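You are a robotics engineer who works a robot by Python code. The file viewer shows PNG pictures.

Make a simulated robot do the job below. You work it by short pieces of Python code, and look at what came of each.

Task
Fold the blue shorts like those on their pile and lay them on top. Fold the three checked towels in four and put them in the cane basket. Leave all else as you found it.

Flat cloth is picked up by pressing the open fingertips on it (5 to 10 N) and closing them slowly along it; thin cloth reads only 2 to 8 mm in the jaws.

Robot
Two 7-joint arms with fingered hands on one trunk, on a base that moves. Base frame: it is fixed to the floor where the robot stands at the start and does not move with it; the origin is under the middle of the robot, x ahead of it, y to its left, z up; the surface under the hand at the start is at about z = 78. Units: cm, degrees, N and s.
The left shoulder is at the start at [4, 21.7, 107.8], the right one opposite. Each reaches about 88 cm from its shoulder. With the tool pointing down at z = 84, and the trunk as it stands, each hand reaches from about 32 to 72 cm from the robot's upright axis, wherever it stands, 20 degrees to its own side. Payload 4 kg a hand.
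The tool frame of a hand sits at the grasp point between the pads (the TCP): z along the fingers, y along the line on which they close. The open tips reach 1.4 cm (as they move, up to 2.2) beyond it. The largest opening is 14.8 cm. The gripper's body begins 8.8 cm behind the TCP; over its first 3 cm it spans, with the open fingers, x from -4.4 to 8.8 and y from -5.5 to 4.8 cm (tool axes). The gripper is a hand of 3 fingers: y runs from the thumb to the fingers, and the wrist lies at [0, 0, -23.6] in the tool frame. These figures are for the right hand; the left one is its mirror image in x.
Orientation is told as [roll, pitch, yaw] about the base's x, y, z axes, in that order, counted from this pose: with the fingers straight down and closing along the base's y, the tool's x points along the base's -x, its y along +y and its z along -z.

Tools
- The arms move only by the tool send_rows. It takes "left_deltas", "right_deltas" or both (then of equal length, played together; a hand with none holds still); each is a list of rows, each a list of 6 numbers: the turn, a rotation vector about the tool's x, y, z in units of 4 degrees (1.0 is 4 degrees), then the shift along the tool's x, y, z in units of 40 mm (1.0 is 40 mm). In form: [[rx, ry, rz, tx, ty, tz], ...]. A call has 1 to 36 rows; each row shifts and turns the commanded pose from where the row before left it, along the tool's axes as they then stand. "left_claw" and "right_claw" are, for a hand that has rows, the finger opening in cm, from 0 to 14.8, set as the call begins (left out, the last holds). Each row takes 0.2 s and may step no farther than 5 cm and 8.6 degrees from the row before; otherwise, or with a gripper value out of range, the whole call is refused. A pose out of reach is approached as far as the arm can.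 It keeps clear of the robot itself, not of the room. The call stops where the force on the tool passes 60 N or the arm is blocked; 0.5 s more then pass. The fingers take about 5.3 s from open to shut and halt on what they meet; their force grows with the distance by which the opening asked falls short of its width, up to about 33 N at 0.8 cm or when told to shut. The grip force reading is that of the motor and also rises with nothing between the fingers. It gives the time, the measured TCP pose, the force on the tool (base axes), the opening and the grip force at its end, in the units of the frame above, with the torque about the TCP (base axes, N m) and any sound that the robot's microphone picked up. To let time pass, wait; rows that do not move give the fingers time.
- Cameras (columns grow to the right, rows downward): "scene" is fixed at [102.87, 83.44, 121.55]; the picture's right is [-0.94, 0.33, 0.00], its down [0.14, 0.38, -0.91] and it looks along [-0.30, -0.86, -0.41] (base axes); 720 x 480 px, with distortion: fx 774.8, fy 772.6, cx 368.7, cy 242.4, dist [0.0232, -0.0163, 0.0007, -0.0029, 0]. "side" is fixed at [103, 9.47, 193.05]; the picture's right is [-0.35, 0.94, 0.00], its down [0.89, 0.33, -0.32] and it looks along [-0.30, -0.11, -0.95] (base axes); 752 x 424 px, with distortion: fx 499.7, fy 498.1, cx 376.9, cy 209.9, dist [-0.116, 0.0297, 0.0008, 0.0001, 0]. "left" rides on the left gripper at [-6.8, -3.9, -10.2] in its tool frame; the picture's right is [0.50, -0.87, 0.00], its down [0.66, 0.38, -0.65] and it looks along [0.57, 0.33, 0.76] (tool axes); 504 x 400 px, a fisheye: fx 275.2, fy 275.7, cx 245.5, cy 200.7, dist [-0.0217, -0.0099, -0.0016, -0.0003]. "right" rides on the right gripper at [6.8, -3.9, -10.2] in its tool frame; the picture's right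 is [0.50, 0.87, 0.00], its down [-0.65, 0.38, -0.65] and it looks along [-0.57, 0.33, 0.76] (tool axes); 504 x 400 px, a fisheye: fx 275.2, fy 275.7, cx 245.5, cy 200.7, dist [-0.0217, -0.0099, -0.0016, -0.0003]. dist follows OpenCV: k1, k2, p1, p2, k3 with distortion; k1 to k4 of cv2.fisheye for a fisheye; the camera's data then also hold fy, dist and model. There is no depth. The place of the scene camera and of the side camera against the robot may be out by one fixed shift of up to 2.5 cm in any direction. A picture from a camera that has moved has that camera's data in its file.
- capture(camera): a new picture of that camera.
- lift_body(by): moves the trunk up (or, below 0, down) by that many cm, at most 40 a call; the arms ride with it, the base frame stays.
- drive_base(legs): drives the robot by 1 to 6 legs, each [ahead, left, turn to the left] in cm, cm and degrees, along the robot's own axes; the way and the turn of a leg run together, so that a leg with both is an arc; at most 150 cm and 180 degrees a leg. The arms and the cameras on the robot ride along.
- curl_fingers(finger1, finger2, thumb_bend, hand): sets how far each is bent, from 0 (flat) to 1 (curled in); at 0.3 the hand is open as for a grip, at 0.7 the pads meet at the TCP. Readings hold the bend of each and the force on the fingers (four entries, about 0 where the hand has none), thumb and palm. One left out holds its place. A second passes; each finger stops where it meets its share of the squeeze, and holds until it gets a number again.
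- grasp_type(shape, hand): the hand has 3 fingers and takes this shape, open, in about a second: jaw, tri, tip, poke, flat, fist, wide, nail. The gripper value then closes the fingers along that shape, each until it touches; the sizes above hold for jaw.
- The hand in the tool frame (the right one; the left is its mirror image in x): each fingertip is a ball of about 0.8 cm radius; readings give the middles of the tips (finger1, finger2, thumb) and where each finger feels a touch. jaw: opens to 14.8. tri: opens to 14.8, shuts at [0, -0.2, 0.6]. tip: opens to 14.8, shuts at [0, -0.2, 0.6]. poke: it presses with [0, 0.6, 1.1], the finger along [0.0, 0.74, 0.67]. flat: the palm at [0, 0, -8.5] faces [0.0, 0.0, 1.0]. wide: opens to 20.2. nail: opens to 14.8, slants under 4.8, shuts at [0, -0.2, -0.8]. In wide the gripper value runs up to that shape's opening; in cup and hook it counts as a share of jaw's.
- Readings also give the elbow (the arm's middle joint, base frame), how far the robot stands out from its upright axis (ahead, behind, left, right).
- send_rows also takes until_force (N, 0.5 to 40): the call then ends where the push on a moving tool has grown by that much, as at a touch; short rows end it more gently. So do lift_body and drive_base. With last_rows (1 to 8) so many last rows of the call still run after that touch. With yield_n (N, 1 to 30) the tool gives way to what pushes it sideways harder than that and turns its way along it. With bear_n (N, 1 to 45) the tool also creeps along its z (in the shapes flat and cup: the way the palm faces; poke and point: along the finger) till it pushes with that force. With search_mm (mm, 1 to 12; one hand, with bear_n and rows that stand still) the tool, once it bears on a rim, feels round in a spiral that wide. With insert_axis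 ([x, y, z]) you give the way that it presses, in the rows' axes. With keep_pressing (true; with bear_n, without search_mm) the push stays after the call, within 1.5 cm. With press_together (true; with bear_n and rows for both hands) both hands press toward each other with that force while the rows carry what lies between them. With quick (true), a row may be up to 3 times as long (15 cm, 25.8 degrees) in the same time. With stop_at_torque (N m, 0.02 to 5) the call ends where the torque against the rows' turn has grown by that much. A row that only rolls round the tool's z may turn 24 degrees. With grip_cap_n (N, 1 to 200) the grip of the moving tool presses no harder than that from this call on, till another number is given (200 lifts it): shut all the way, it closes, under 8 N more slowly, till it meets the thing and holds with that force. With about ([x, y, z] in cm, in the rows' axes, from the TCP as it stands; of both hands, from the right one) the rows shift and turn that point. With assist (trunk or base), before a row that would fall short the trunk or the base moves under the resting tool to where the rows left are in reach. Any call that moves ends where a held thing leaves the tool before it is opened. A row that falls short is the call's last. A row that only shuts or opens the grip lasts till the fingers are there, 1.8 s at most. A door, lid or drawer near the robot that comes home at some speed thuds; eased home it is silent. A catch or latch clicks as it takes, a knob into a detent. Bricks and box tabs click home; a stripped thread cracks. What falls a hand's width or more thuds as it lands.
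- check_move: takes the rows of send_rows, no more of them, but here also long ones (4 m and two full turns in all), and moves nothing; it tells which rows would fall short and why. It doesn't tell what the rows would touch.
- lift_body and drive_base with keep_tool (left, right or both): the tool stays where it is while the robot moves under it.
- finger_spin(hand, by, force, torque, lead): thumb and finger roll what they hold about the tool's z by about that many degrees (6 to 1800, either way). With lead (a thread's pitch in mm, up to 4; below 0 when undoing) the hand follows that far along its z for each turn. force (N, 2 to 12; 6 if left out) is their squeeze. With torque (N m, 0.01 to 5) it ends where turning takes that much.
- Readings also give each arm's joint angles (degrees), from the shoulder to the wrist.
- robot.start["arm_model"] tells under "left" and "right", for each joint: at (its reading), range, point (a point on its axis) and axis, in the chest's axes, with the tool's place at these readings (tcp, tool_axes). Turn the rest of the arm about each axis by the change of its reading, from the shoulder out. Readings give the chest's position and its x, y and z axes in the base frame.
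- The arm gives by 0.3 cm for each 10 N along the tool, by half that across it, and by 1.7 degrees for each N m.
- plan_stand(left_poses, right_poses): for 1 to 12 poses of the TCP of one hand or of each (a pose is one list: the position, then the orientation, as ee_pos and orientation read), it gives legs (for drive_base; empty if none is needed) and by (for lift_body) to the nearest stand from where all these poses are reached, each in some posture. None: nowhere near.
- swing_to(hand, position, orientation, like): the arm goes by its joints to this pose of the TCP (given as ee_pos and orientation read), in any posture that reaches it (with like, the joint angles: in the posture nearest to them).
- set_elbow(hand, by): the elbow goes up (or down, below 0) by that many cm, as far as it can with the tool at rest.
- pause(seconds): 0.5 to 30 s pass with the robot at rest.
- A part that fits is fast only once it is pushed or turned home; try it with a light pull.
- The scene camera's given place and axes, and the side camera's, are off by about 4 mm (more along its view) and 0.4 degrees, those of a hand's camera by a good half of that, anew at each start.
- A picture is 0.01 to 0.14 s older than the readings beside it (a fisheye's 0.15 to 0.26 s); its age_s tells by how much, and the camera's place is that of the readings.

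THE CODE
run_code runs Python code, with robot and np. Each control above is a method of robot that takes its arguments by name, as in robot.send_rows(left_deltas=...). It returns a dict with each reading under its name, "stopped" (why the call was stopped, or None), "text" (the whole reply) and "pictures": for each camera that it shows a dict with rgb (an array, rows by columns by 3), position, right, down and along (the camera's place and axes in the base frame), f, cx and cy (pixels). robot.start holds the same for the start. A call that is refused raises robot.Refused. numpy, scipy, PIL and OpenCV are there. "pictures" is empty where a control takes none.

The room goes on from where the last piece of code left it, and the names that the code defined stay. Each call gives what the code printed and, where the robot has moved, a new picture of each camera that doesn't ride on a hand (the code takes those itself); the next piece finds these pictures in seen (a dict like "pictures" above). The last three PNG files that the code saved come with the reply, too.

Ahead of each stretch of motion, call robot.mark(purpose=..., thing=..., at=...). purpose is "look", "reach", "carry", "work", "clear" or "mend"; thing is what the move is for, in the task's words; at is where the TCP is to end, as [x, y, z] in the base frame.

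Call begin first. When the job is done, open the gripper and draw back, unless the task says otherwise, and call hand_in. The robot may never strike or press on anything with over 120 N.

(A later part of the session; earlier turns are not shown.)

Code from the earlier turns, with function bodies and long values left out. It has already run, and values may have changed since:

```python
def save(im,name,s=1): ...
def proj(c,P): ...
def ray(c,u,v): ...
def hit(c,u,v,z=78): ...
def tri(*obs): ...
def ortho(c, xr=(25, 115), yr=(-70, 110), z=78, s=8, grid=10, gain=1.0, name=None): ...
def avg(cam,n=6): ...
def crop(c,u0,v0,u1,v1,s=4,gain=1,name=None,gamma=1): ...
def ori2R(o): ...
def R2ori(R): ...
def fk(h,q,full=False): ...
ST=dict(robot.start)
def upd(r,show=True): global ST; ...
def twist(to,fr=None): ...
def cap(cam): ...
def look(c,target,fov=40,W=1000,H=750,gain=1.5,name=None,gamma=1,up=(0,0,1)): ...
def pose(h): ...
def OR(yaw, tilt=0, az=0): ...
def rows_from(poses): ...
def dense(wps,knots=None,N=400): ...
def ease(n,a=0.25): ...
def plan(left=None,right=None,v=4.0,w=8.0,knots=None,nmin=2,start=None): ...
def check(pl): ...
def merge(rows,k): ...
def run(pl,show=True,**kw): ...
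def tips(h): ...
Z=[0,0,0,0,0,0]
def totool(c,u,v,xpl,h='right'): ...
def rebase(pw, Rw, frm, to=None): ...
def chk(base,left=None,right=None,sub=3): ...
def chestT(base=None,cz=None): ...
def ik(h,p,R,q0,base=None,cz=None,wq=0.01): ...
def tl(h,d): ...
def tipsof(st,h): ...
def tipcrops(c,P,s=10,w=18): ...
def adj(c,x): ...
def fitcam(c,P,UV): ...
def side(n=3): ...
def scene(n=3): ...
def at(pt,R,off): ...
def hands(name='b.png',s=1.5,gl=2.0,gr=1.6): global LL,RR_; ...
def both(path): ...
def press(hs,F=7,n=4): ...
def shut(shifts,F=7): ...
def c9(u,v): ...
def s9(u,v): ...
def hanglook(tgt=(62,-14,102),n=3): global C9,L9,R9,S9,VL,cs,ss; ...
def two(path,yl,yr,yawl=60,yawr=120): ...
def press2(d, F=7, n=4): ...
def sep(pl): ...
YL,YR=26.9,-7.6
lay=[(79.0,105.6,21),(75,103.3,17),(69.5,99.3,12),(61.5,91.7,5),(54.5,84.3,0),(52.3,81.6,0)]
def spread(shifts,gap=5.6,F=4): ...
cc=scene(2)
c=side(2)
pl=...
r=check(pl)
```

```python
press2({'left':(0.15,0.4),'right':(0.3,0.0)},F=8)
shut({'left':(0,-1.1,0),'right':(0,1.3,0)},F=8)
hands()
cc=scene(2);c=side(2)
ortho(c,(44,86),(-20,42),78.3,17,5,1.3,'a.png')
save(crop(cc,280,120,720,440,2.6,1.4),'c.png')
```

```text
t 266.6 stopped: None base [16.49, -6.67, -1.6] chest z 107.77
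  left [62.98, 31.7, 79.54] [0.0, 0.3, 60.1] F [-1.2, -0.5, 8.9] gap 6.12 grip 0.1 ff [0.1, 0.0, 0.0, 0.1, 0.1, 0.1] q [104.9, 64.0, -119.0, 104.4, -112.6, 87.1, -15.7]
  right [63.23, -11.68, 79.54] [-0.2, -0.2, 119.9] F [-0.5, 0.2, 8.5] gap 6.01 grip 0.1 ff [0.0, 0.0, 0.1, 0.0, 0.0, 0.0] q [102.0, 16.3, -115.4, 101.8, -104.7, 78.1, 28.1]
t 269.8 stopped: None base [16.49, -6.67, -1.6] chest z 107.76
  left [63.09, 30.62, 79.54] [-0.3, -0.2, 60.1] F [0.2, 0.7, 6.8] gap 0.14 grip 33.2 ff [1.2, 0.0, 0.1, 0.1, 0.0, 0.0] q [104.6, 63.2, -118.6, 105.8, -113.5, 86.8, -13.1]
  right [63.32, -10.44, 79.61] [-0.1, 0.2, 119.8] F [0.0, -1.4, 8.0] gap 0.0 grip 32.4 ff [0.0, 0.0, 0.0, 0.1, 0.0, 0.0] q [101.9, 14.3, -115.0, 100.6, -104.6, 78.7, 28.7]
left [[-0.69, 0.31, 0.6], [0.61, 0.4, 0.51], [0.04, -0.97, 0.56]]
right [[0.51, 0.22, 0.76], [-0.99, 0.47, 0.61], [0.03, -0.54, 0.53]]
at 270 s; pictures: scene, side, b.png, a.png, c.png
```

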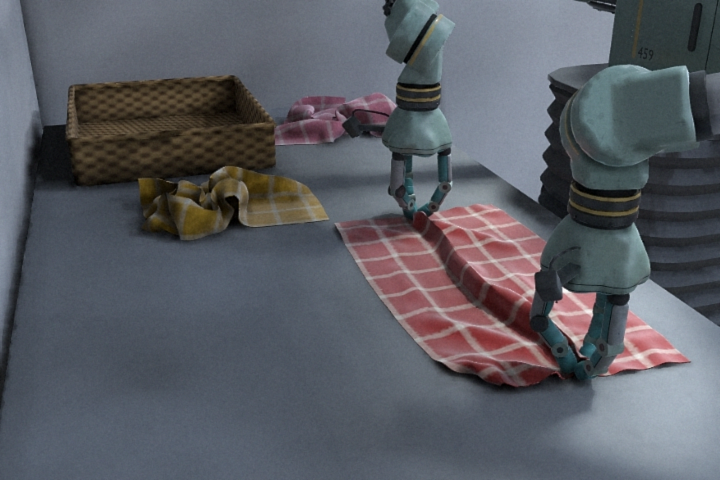

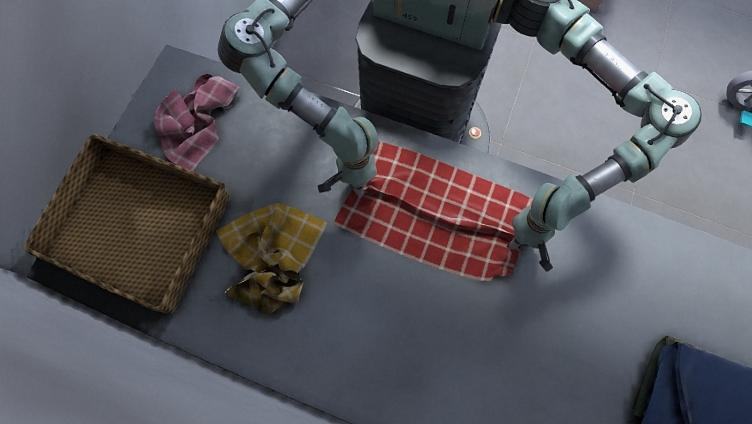

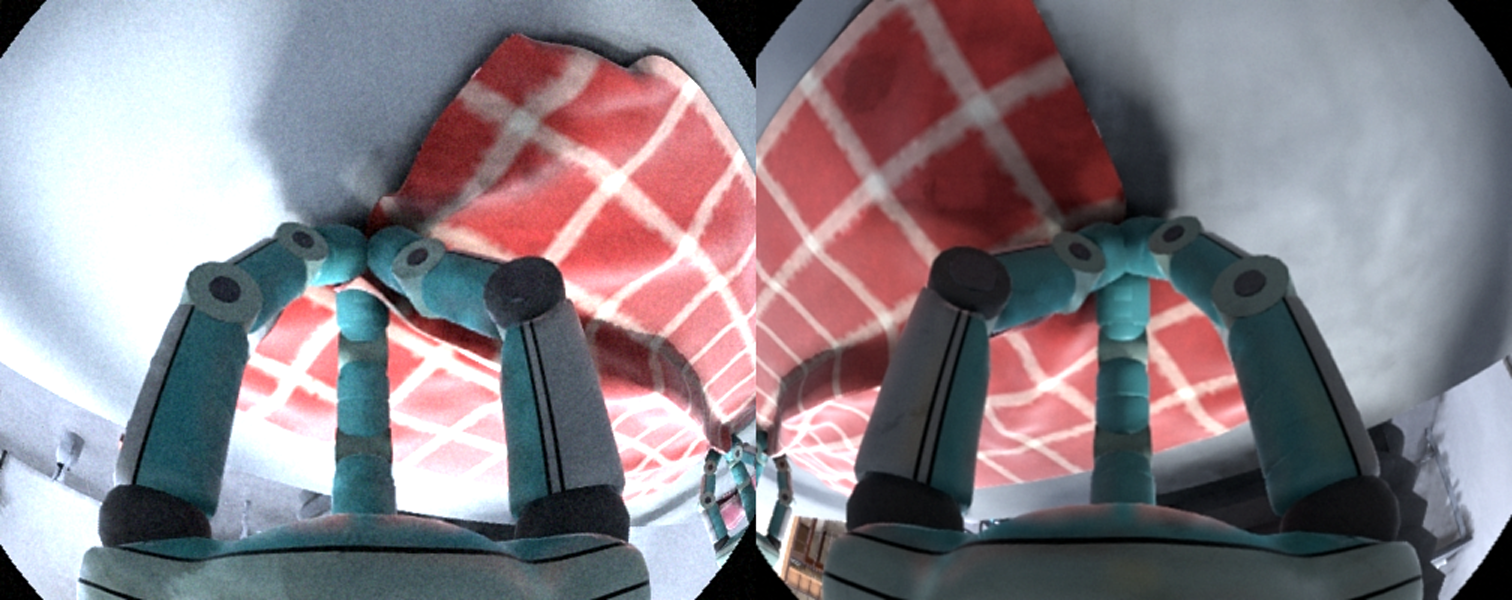

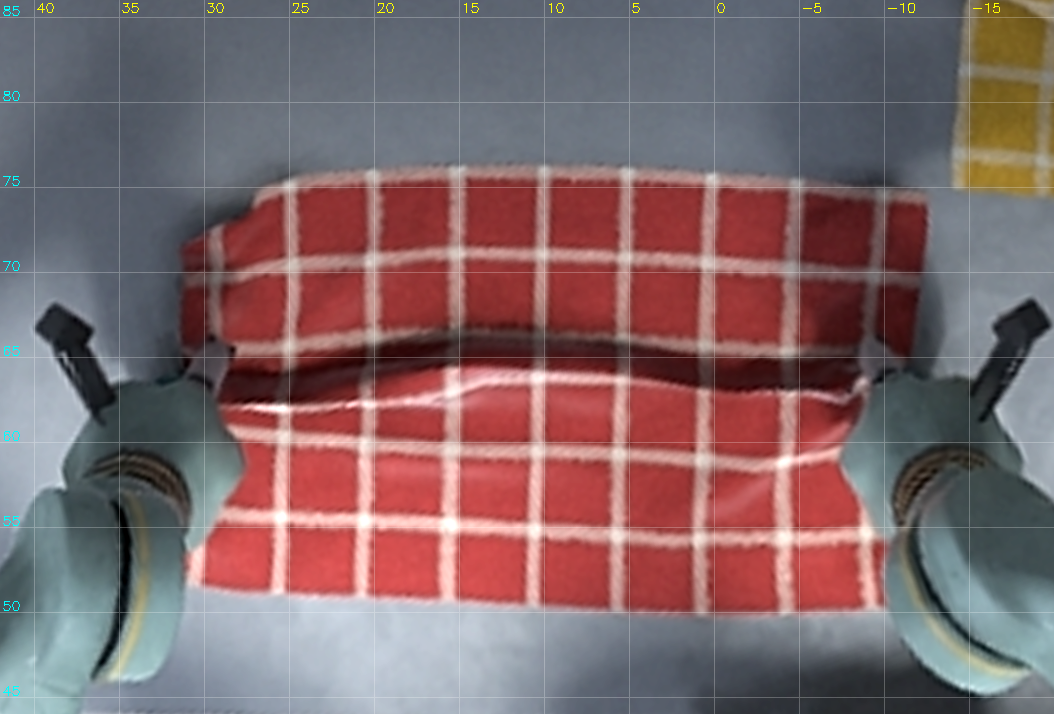

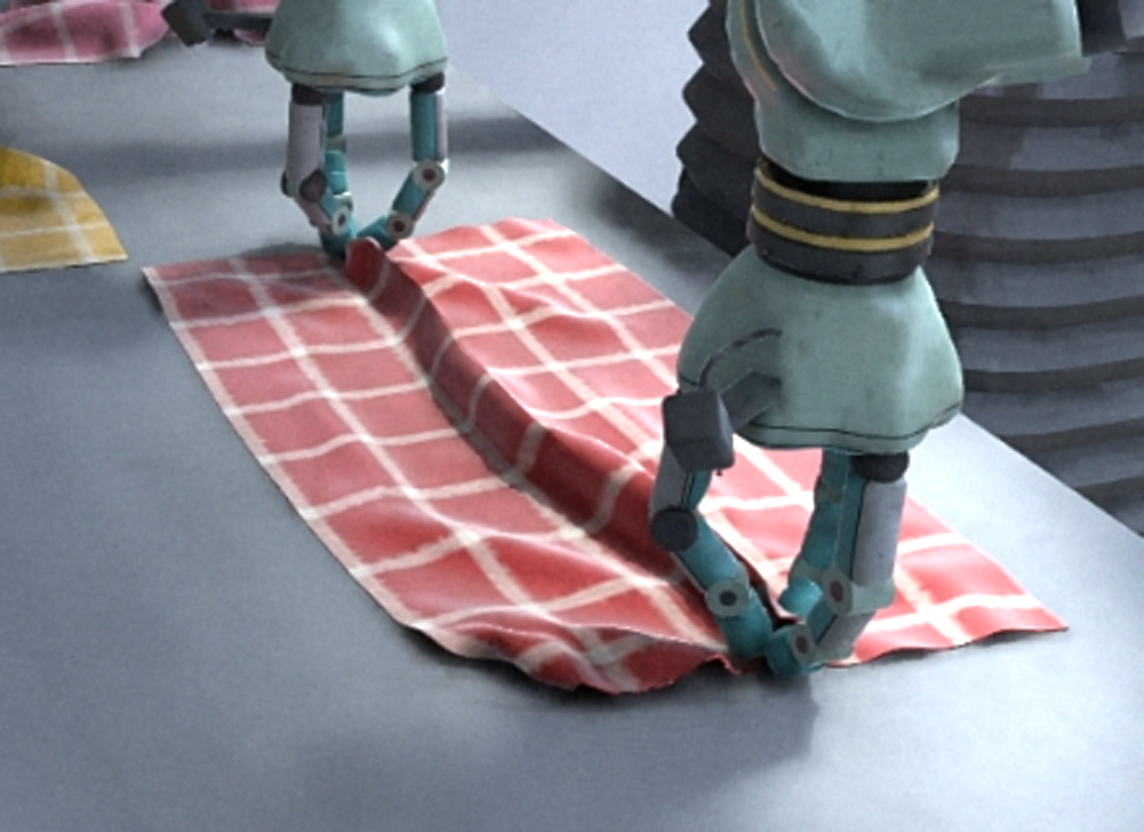

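```python
cc=scene(4);R9=avg('right',4);L9=avg('left',4)
save(crop(cc,380,170,470,240,12,1.5),'c.png')
save(np.hstack([crop(L9,170,110,330,260,4.5,1.8),crop(R9,170,110,330,260,4.5,2.0)]),'b.png')
print(tips('right'),tips('left'))
print({k:v for k,v in ST.items() if 'touch' in k or 'bend' in k})
V=look(L9,(63,-10,80),16,W=900,H=700,gain=1.8,name='a.png')
```

```text
[[ 63.39 -10.99  78.85]
 [ 62.42  -9.82  79.  ]
 [ 63.81 -10.2   79.08]] [[63.17 31.37 78.94]
 [62.44 30.29 79.03]
 [63.91 30.1  78.98]]
{'left_bend': [0.7, 0.7, 0.69], 'right_bend': [0.71, 0.69, 0.72], 'left_touch': [[-0.37, 0.66, 1.53], None, None]}
at 270 s; pictures: c.png, b.png, a.png
```

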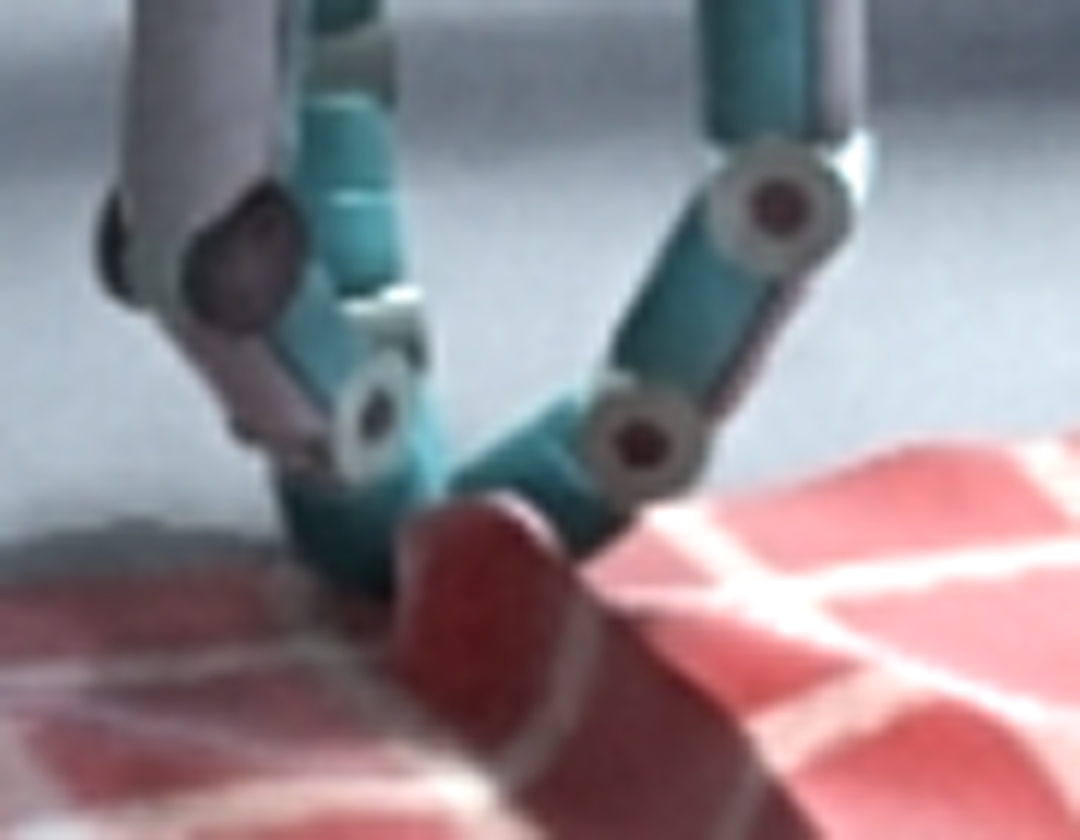

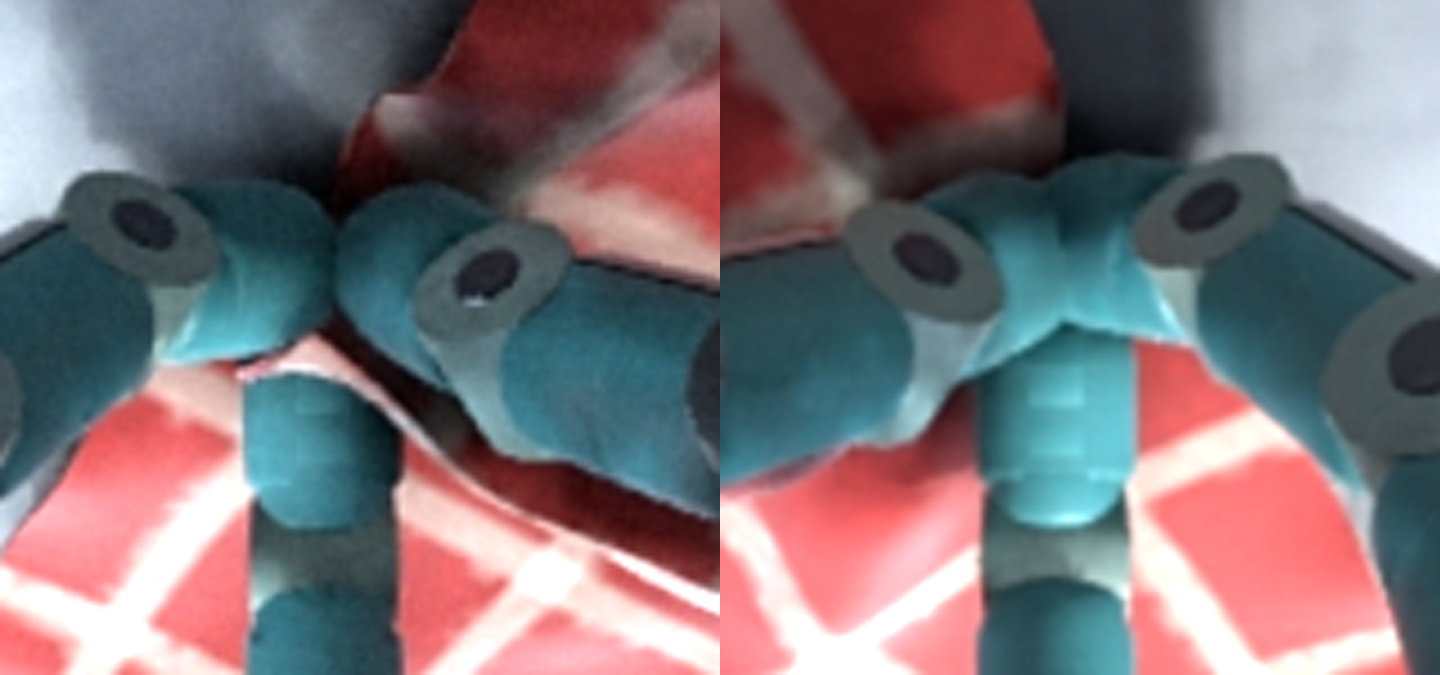

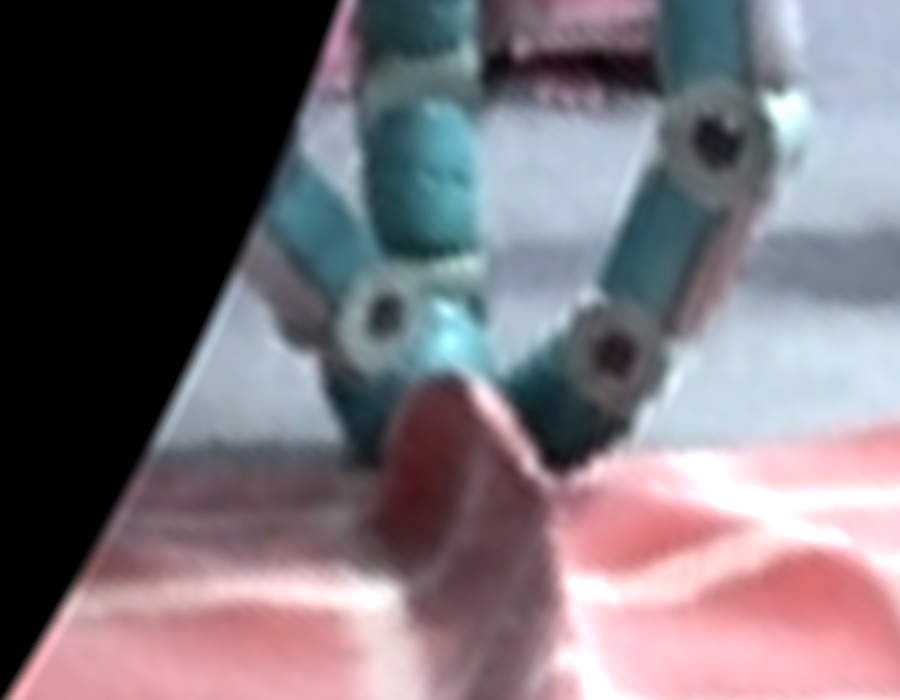

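```python
robot.mark(purpose='mend',thing='middle of the short edges of the red towel',at=[62.9,30.3,79.6])
spread({'left':(0,1.3,0),'right':(-0.1,-1.4,0)},gap=6.1,F=5)
pl=plan(left=[((63,31.8,81.0),OR(60)),((63,30.4,81.2),OR(60))],right=[((63.2,-11.7,81.0),OR(120)),((63.2,-10.4,81.2),OR(120))],nmin=4)
run(pl);hands()
print(tips('left'),tips('right'))
save(np.hstack([ortho(LL,(46,82),(18,38),78.3,24,2,1.8),ortho(RR_,(46,82),(-18,2),78.3,24,2,1.5)]),'a.png')
cc=scene(2);save(crop(cc,280,120,720,440,2.6,1.4),'c.png')
```

```text
t 273.0 stopped: None base [16.49, -6.67, -1.6] chest z 107.76
  left [63.01, 31.88, 79.54] [0.0, 0.2, 60.2] F [0.0, -1.2, 5.0] gap 6.17 grip 0.0 ff [0.6, 0.0, 0.0, 0.0, 0.0, 0.1] q [104.9, 64.3, -118.8, 104.5, -113.0, 87.4, -15.8]
  right [63.22, -11.81, 79.56] [0.0, -0.2, 119.9] F [-0.7, 1.6, 6.2] gap 6.19 grip 0.1 ff [0.0, 0.1, 0.0, 0.1, 0.0, 0.1] q [102.1, 16.6, -115.3, 102.1, -104.7, 78.3, 28.0]
t 274.6 stopped: None base [16.49, -6.67, -1.6] chest z 107.75
  left [62.91, 30.43, 80.93] [0.0, -0.1, 60.1] F [0.2, 0.4, 0.0] gap 5.96 grip 0.0 ff [0.1, 0.1, 0.1, 0.0, 0.0, 0.0] q [106.4, 63.4, -118.0, 106.8, -113.5, 89.5, -13.6]
  right [63.21, -10.45, 80.95] [0.0, 0.1, 119.9] F [-0.6, -0.9, 0.2] gap 6.1 grip 0.0 ff [0.1, 0.1, 0.0, 0.0, 0.0, 0.0] q [103.4, 14.7, -114.2, 101.4, -103.7, 79.8, 28.3]
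[[62.88 34.29 80.35]
 [59.6  28.53 80.37]
 [66.31 28.49 80.31]] [[ 63.18 -14.25  80.34]
 [ 59.76  -8.56  80.28]
 [ 66.48  -8.56  80.31]]
at 275 s; pictures: scene, side, b.png, a.png, c.png
```

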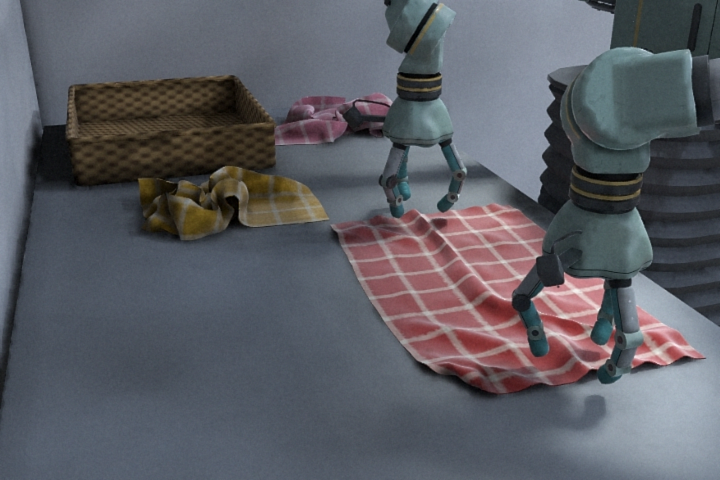

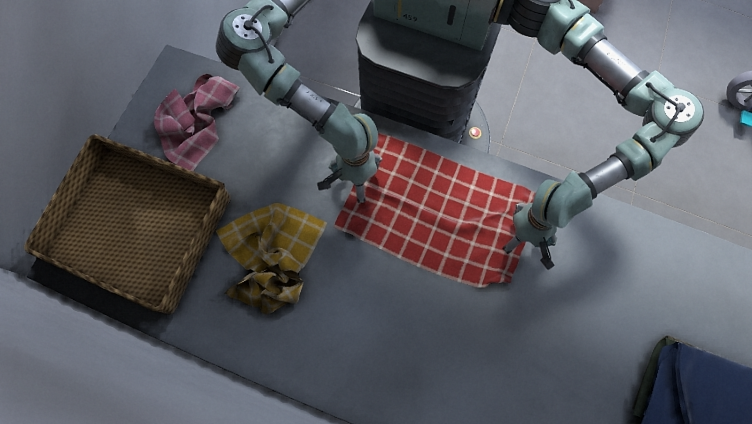

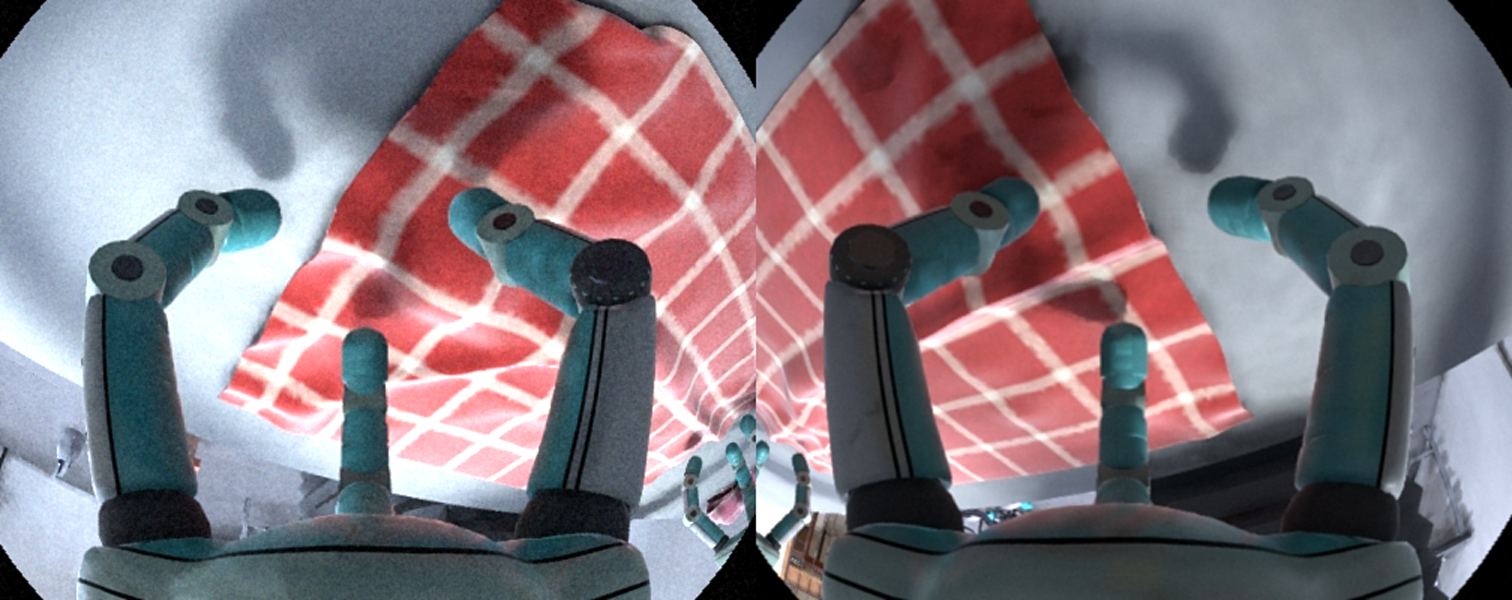

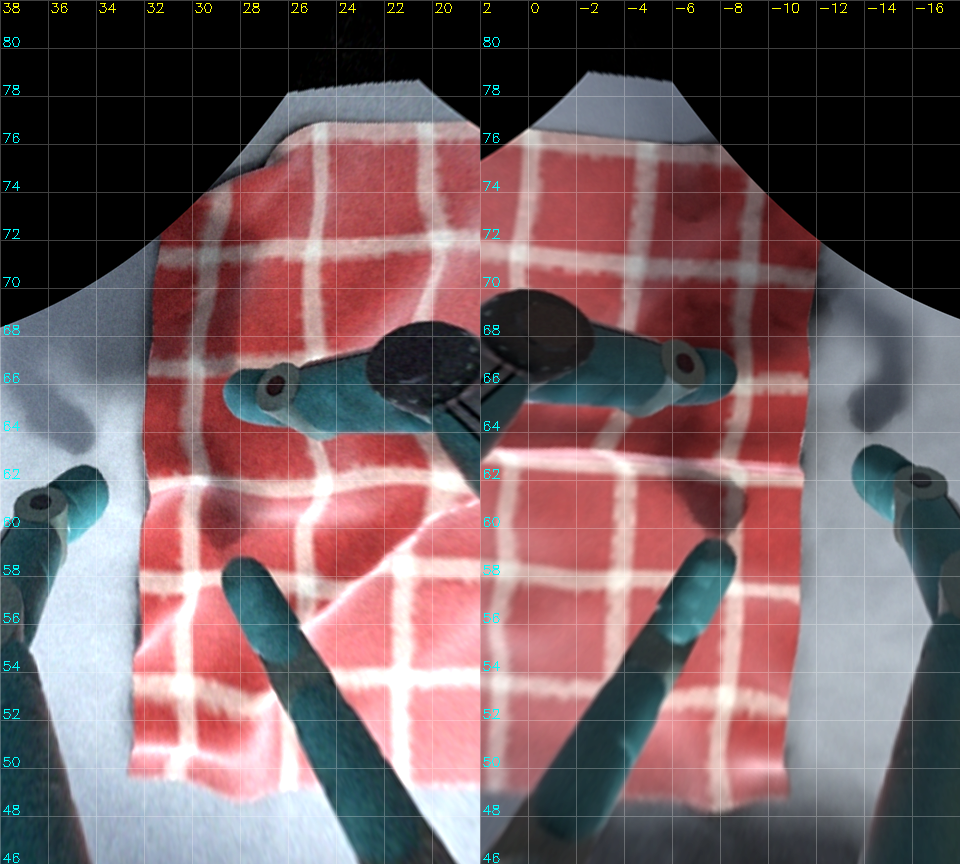

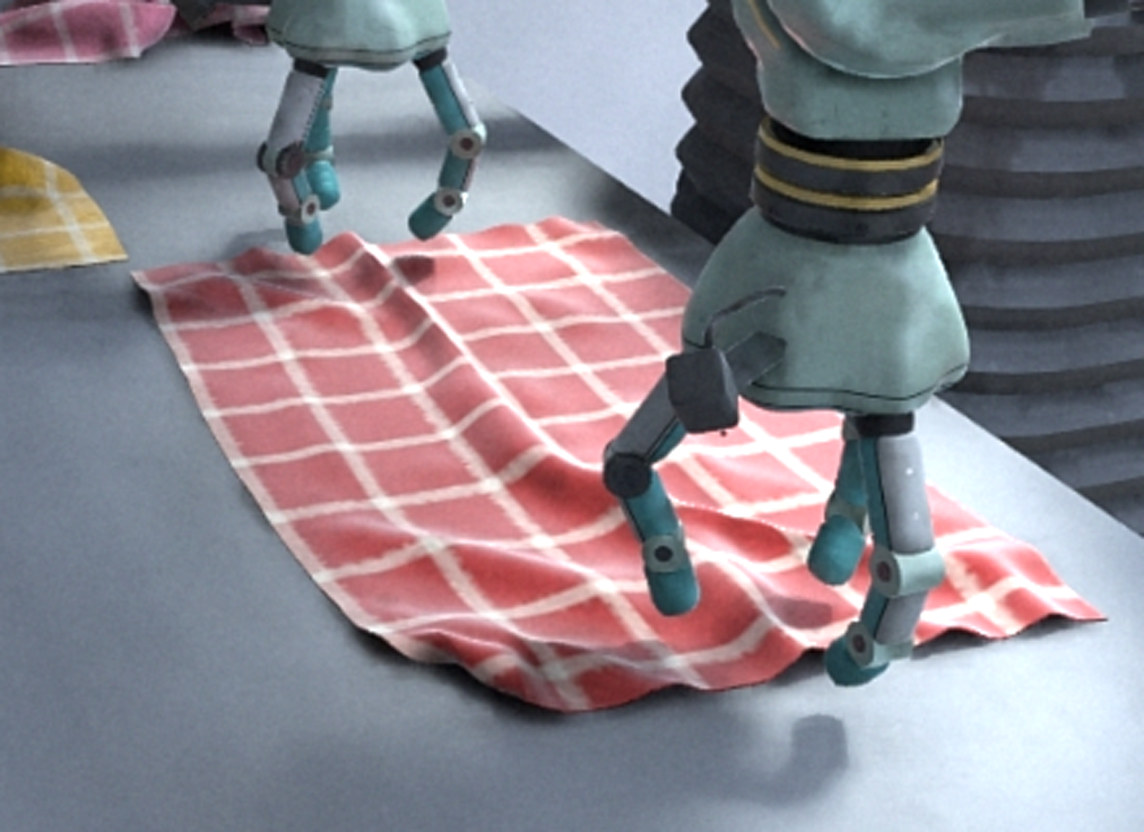

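```python
press2({'left':(-0.4,0.4),'right':(-1.0,0.3)},F=8)
shut({'left':(0,-1.1,0),'right':(0,1.1,0)},F=8)
hands()
cc=scene(2);c=side(2)
ortho(c,(44,86),(-20,42),78.3,17,5,1.3,'a.png')
save(crop(cc,280,120,720,440,2.6,1.4),'c.png')
```

```text
t 276.6 stopped: None base [16.49, -6.67, -1.6] chest z 107.77
  left [62.58, 30.74, 79.49] [0.0, 0.0, 60.1] F [0.6, -0.3, 7.5] gap 6.19 grip 0.0 ff [1.5, 0.0, 0.1, 0.0, 0.1, 0.0] q [104.2, 63.9, -118.0, 106.5, -113.9, 87.6, -13.2]
  right [62.13, -10.1, 79.5] [0.0, -0.2, 119.9] F [0.6, -0.9, 9.1] gap 6.12 grip 0.0 ff [0.0, 0.0, 0.1, 0.1, 0.1, 0.1] q [101.7, 14.4, -114.5, 102.8, -105.3, 78.5, 31.0]
t 282.8 stopped: None base [16.49, -6.67, -1.6] chest z 107.77
  left [62.65, 29.77, 79.45] [-0.2, -0.2, 60.1] F [0.2, 2.2, 7.9] gap 0.59 grip 32.8 ff [0.5, 0.1, 0.0, 0.1, 0.1, 0.0] q [103.7, 63.0, -117.5, 107.4, -114.4, 87.3, -11.2]
  right [62.25, -9.06, 79.4] [-0.2, 0.2, 119.9] F [-0.8, -2.4, 8.1] gap 0.67 grip 32.7 ff [0.0, 0.1, 0.0, 0.0, 0.0, 0.0] q [101.4, 12.7, -114.3, 101.7, -105.6, 78.8, 31.8]
left [[-0.32, 0.02, 0.54], [1.06, 0.29, 0.49], [0.01, -1.21, 0.52]]
right [[0.08, 0.33, 0.53], [-0.84, 0.22, 0.45], [0.03, -1.16, 0.45]]
at 283 s; pictures: scene, side, b.png, a.png, c.png
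```

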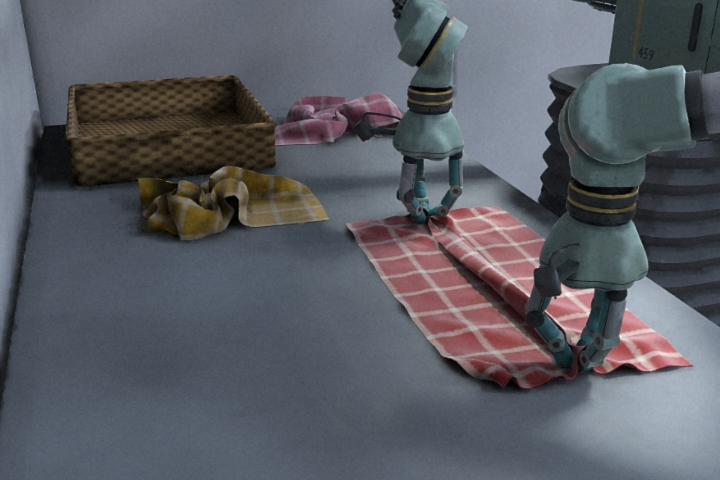

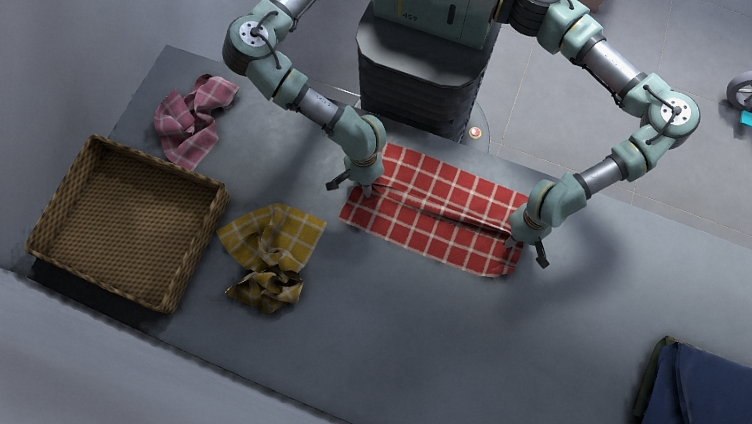

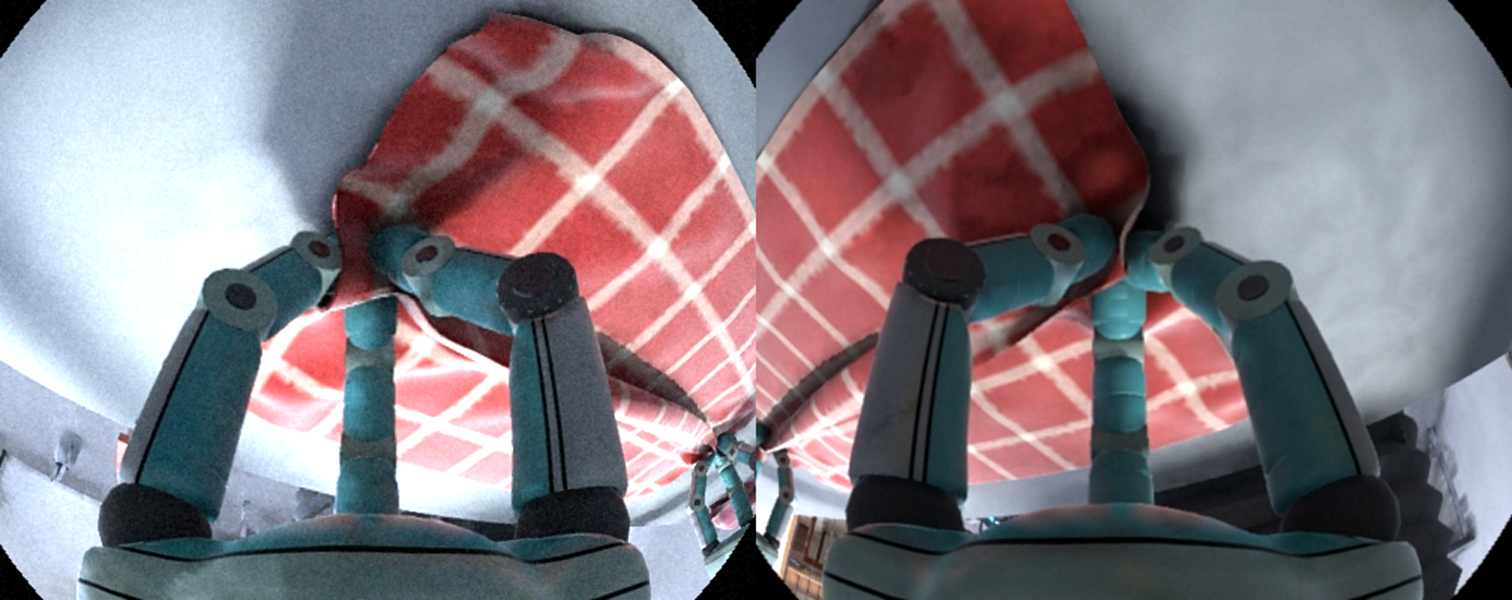

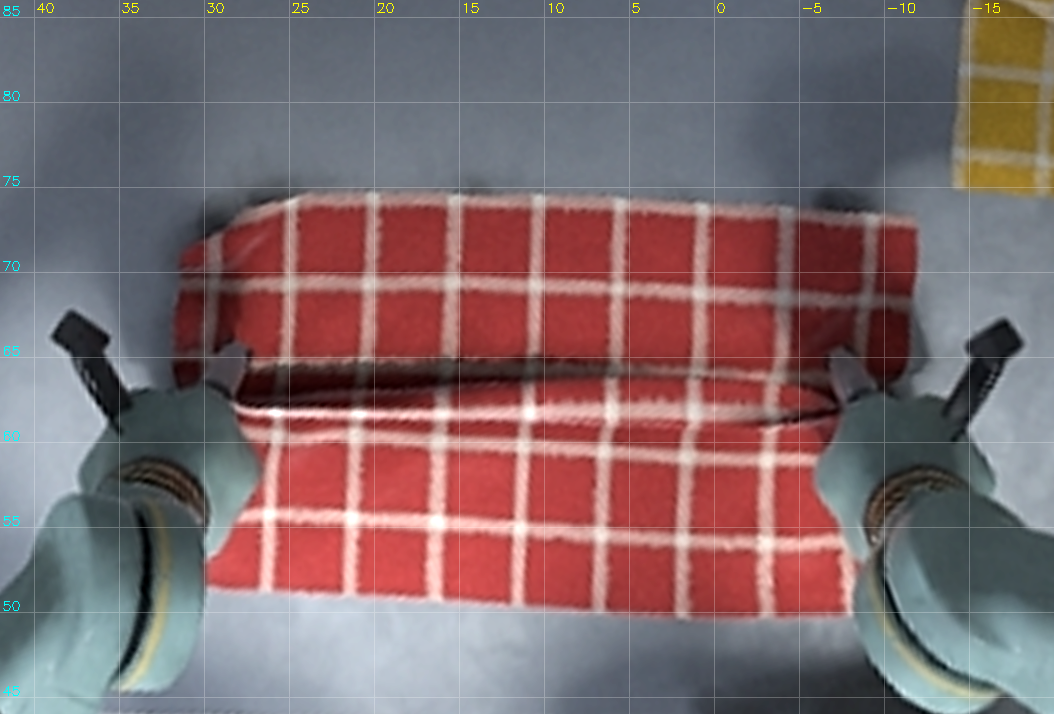

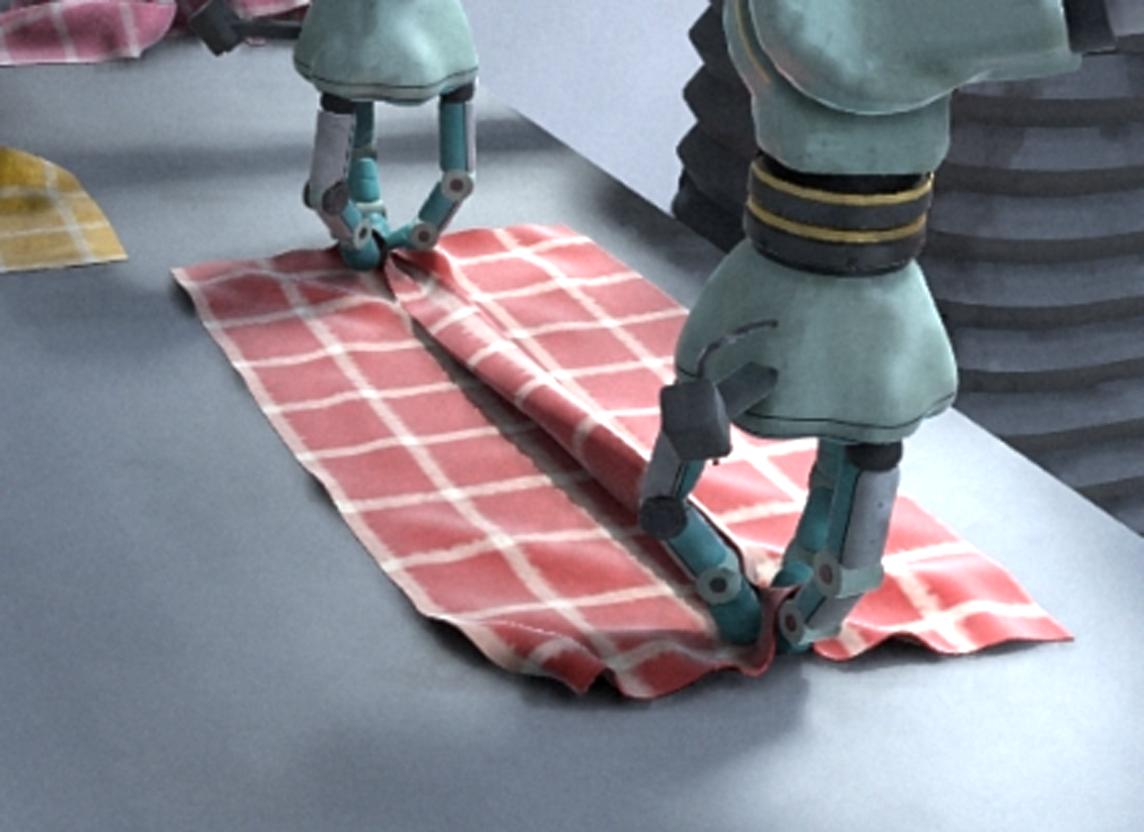

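```python
robot.mark(purpose='work',thing='red checked towel (first fold)',at=[63,29.6,94])
YL,YR=29.6,-8.9
pl=plan(**two([(62.6,86,0),(63,94,0)],YL,YR),v=2.2)
r=check(pl)
if 'every row' in r['text']:
    run(pl);hands()
    cc=scene(2);c=side(2)
    save(np.hstack([crop(cc,380,60,680,400,2.6,1.6),crop(c,330,110,560,330,4.02,1.5)[:884]]),'c.png')
```

```text
9 rows: every row is in reach
left fingertips at the last pose, as now bent (base frame): [[63.2, 29.8, 93.1], [62.2, 28.8, 93.1], [64.0, 28.9, 93.1]]
right fingertips at the last pose, as now bent (base frame): [[62.8, -9.1, 93.2], [62.4, -8.3, 93.3], [64.1, -8.3, 93.2]]
t 285.1 stopped: None base [16.49, -6.67, -1.6] chest z 107.76
  left [62.99, 29.54, 93.65] [0.4, 0.1, 59.5] F [0.0, -0.2, -0.4] gap 0.59 grip 33.3 ff [0.0, 0.0, 0.0, 0.1, 0.0, 0.0] q [121.5, 61.4, -115.1, 104.7, -110.2, 108.8, -24.0]
  right [63.05, -8.83, 93.68] [0.3, -0.2, 120.4] F [-0.2, 0.1, -0.8] gap 0.67 grip 33.2 ff [0.1, 0.1, 0.0, 0.0, 0.0, 0.0] q [115.6, 13.8, -107.5, 97.5, -93.3, 91.7, 18.0]
at 286 s; pictures: scene, side, b.png, c.png
```

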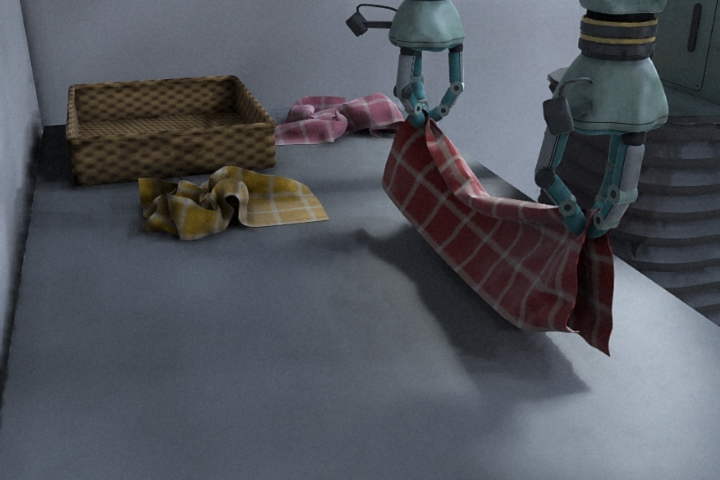

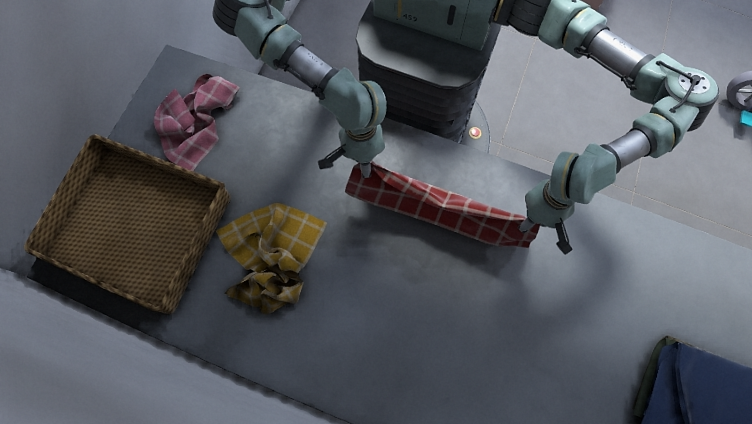

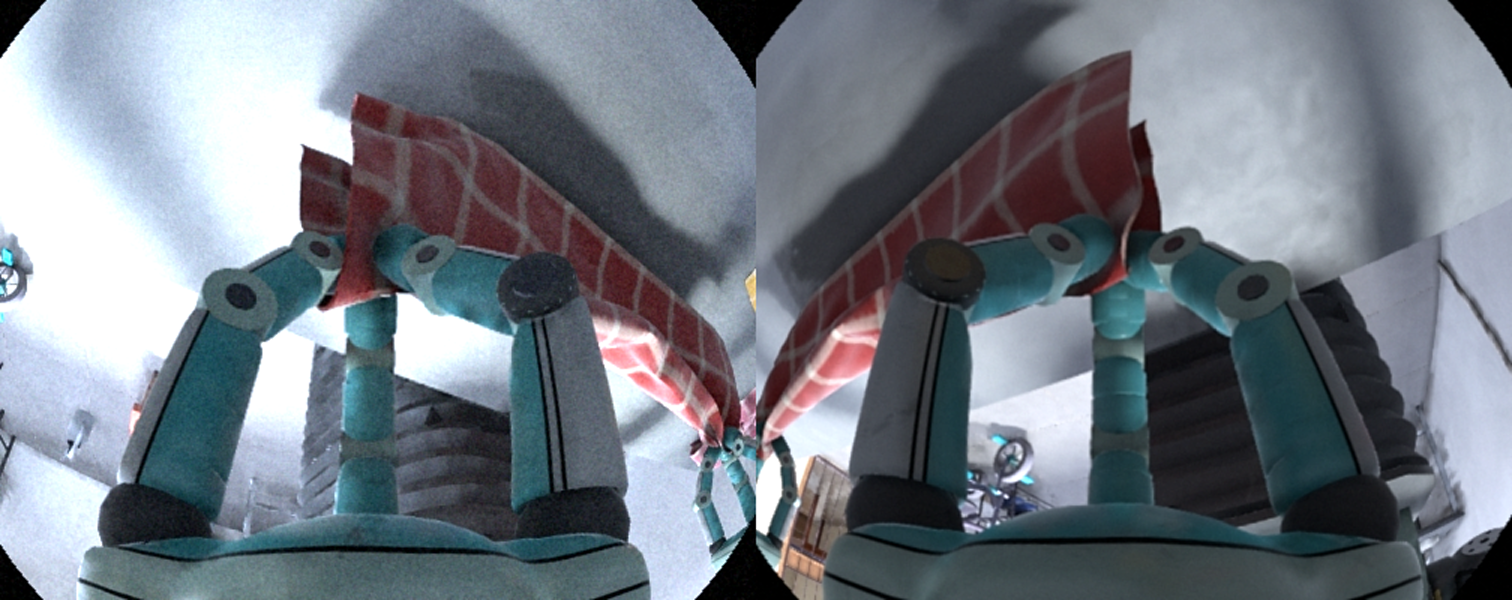

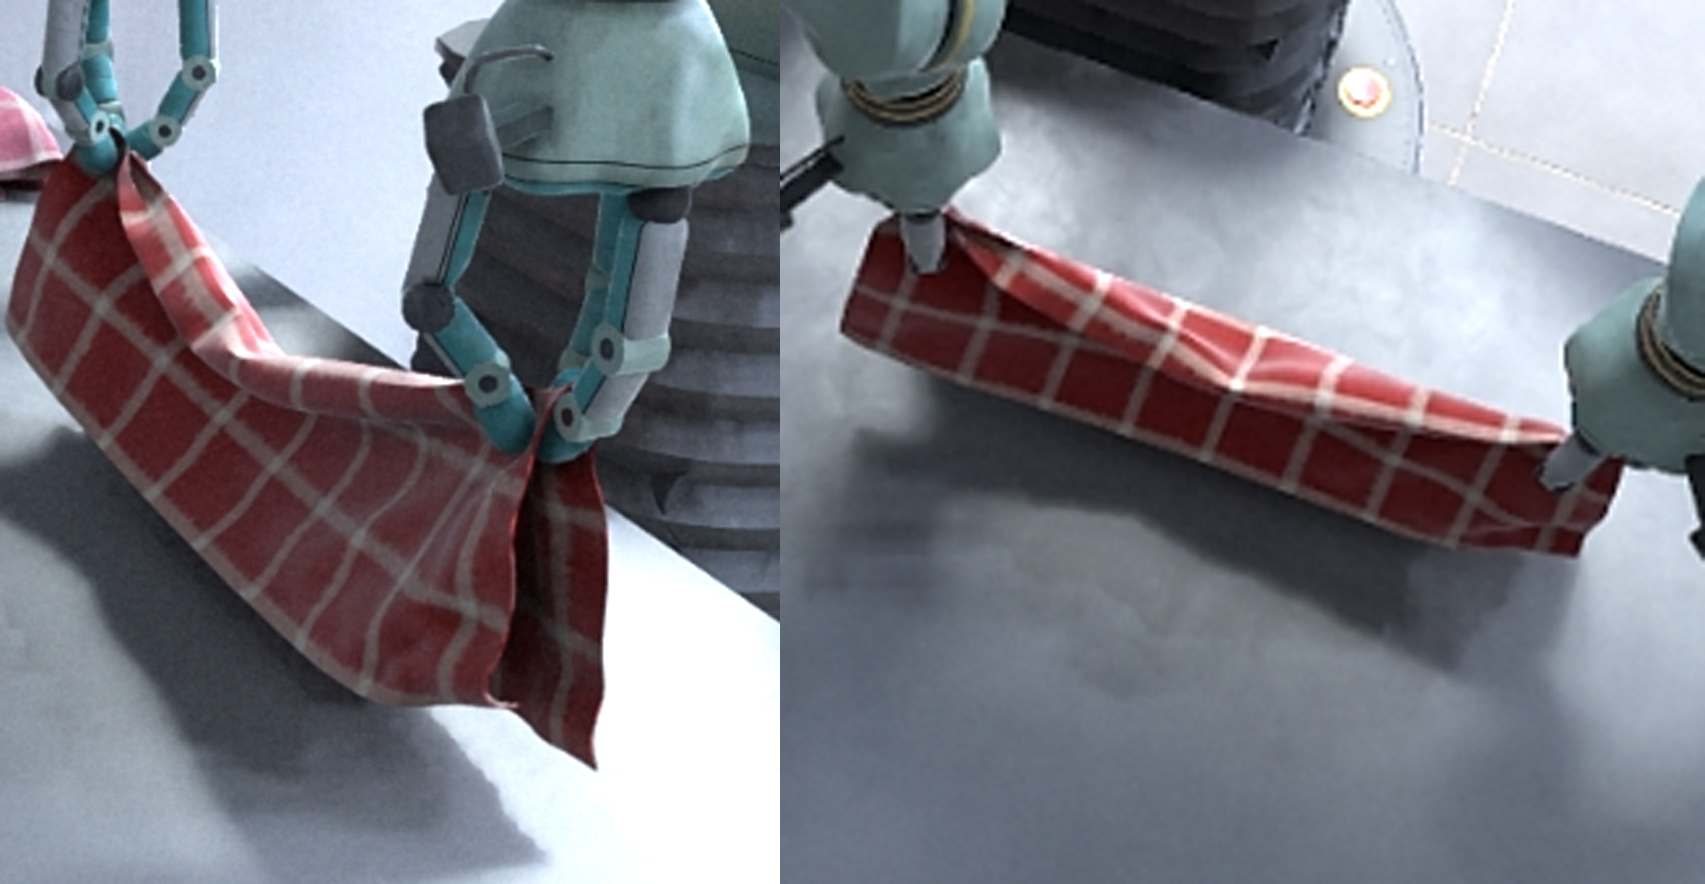

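```python
print([j['range'] for j in robot.start['arm_model']['left']['joints']] if 'joints' in robot.start['arm_model']['left'] else robot.start['arm_model']['left'])
S=lambda a,b:(cc,380+a/2.6,60+b/2.6);D=lambda a,b:(c,330+(a-780)/4.02,110+b/4.02)
Lh=lambda a,b:(LL,a/1.5,b/1.5);Rh=lambda a,b:(RR_,(a-756)/1.5,b/1.5)
print('far right',tri(S(8,325),D(840,330),Rh(1130,51)))
print('far left crease',tri(S(487,697),D(1578,555),Lh(356,93)))
print('near left',tri(S(597,769),Lh(302,145)))
print('far mid',tri(S(200,548),D(1205,460)),tri(S(300,643),D(1365,520)))
print('ridge kink',tri(S(235,365),D(1237,385)))
for t in (30,40):
  path=[(56,94,-t*.6),(50,93,-t),(54,89.5,-t),(59,86,-t),(63.5,80.8,-t)]
  chk(None,**two(path,YL,YR))
```

```text
{'at': [-18.5, 125.58, 13.28, 115.25, -85.3, 81.85, -83.33], 'range': [[-66.0, 170.0], [-23.0, 147.0], [-147.0, 147.0], [2.0, 144.0], [-164.0, 164.0], [-164.0, 164.0], [-172.0, 172.0]], 'point': [[3.57, 14.46, 0.12], [3.57, 21.47, 0.13], [5.57, 30.37, 6.2], [13.19, 50.74, 19.98], [22.15, 48.62, 18.19], [37.47, 39.8, 11.54], [37.51, 39.81, 6.04]], 'axis': [[0.0, -1.0, -0.0017], [0.9496, 0.0005, -0.3135], [-0.1824, -0.8124, -0.5539], [-0.03, 0.5677, -0.8227], [-0.811, 0.4673, 0.352], [0.0964, 0.8589, 0.5029], [-0.007, -0.0024, 1.0]], 'slides': [False, False, False, False, False, False, False], 'tcp': [37.64, 39.85, -12.02], 'tool_axes': [[-1.0, -0.0007, -0.007], [-0.0008, 1.0, 0.0024], [0.007, 0.0024, -1.0]]}
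far right (array([ 67.75, -11.84,  83.2 ]), [0.17957538025092942, 0.07627821525692277, 0.1230229590587975])
far left crease (array([66.09, 32.02, 84.22]), [0.08309845004742654, 0.15376163963073367, 0.20691903548387983])
near left (array([61.28, 32.82, 80.8 ]), [0.36004261952378663, 0.36004261952378047])
far mid (array([66.88, 10.65, 80.19]), [0.06973447755462359, 0.06973447755464039]) (array([67.19, 20.55, 80.55]), [0.08729411075382926, 0.08729411075383742])
ridge kink (array([65.36, 10.74, 88.91]), [0.2660059297103424, 0.26600592971033094])
every row is in reach
left fingertips at the last pose, as now bent (base frame): [[63.5, 29.9, 80.3], [62.7, 28.9, 80.7], [64.3, 29.0, 79.8]]
right fingertips at the last pose, as now bent (base frame): [[63.1, -9.2, 80.5], [62.8, -8.4, 80.8], [64.2, -8.4, 79.9]]
every row is in reach
left fingertips at the last pose, as now bent (base frame): [[63.4, 29.9, 80.3], [62.7, 28.9, 80.9], [64.1, 29.0, 79.7]]
right fingertips at the last pose, as now bent (base frame): [[63.0, -9.2, 80.6], [62.8, -8.4, 80.9], [64.0, -8.4, 79.8]]
at 287 s; pictures: scene, side
```

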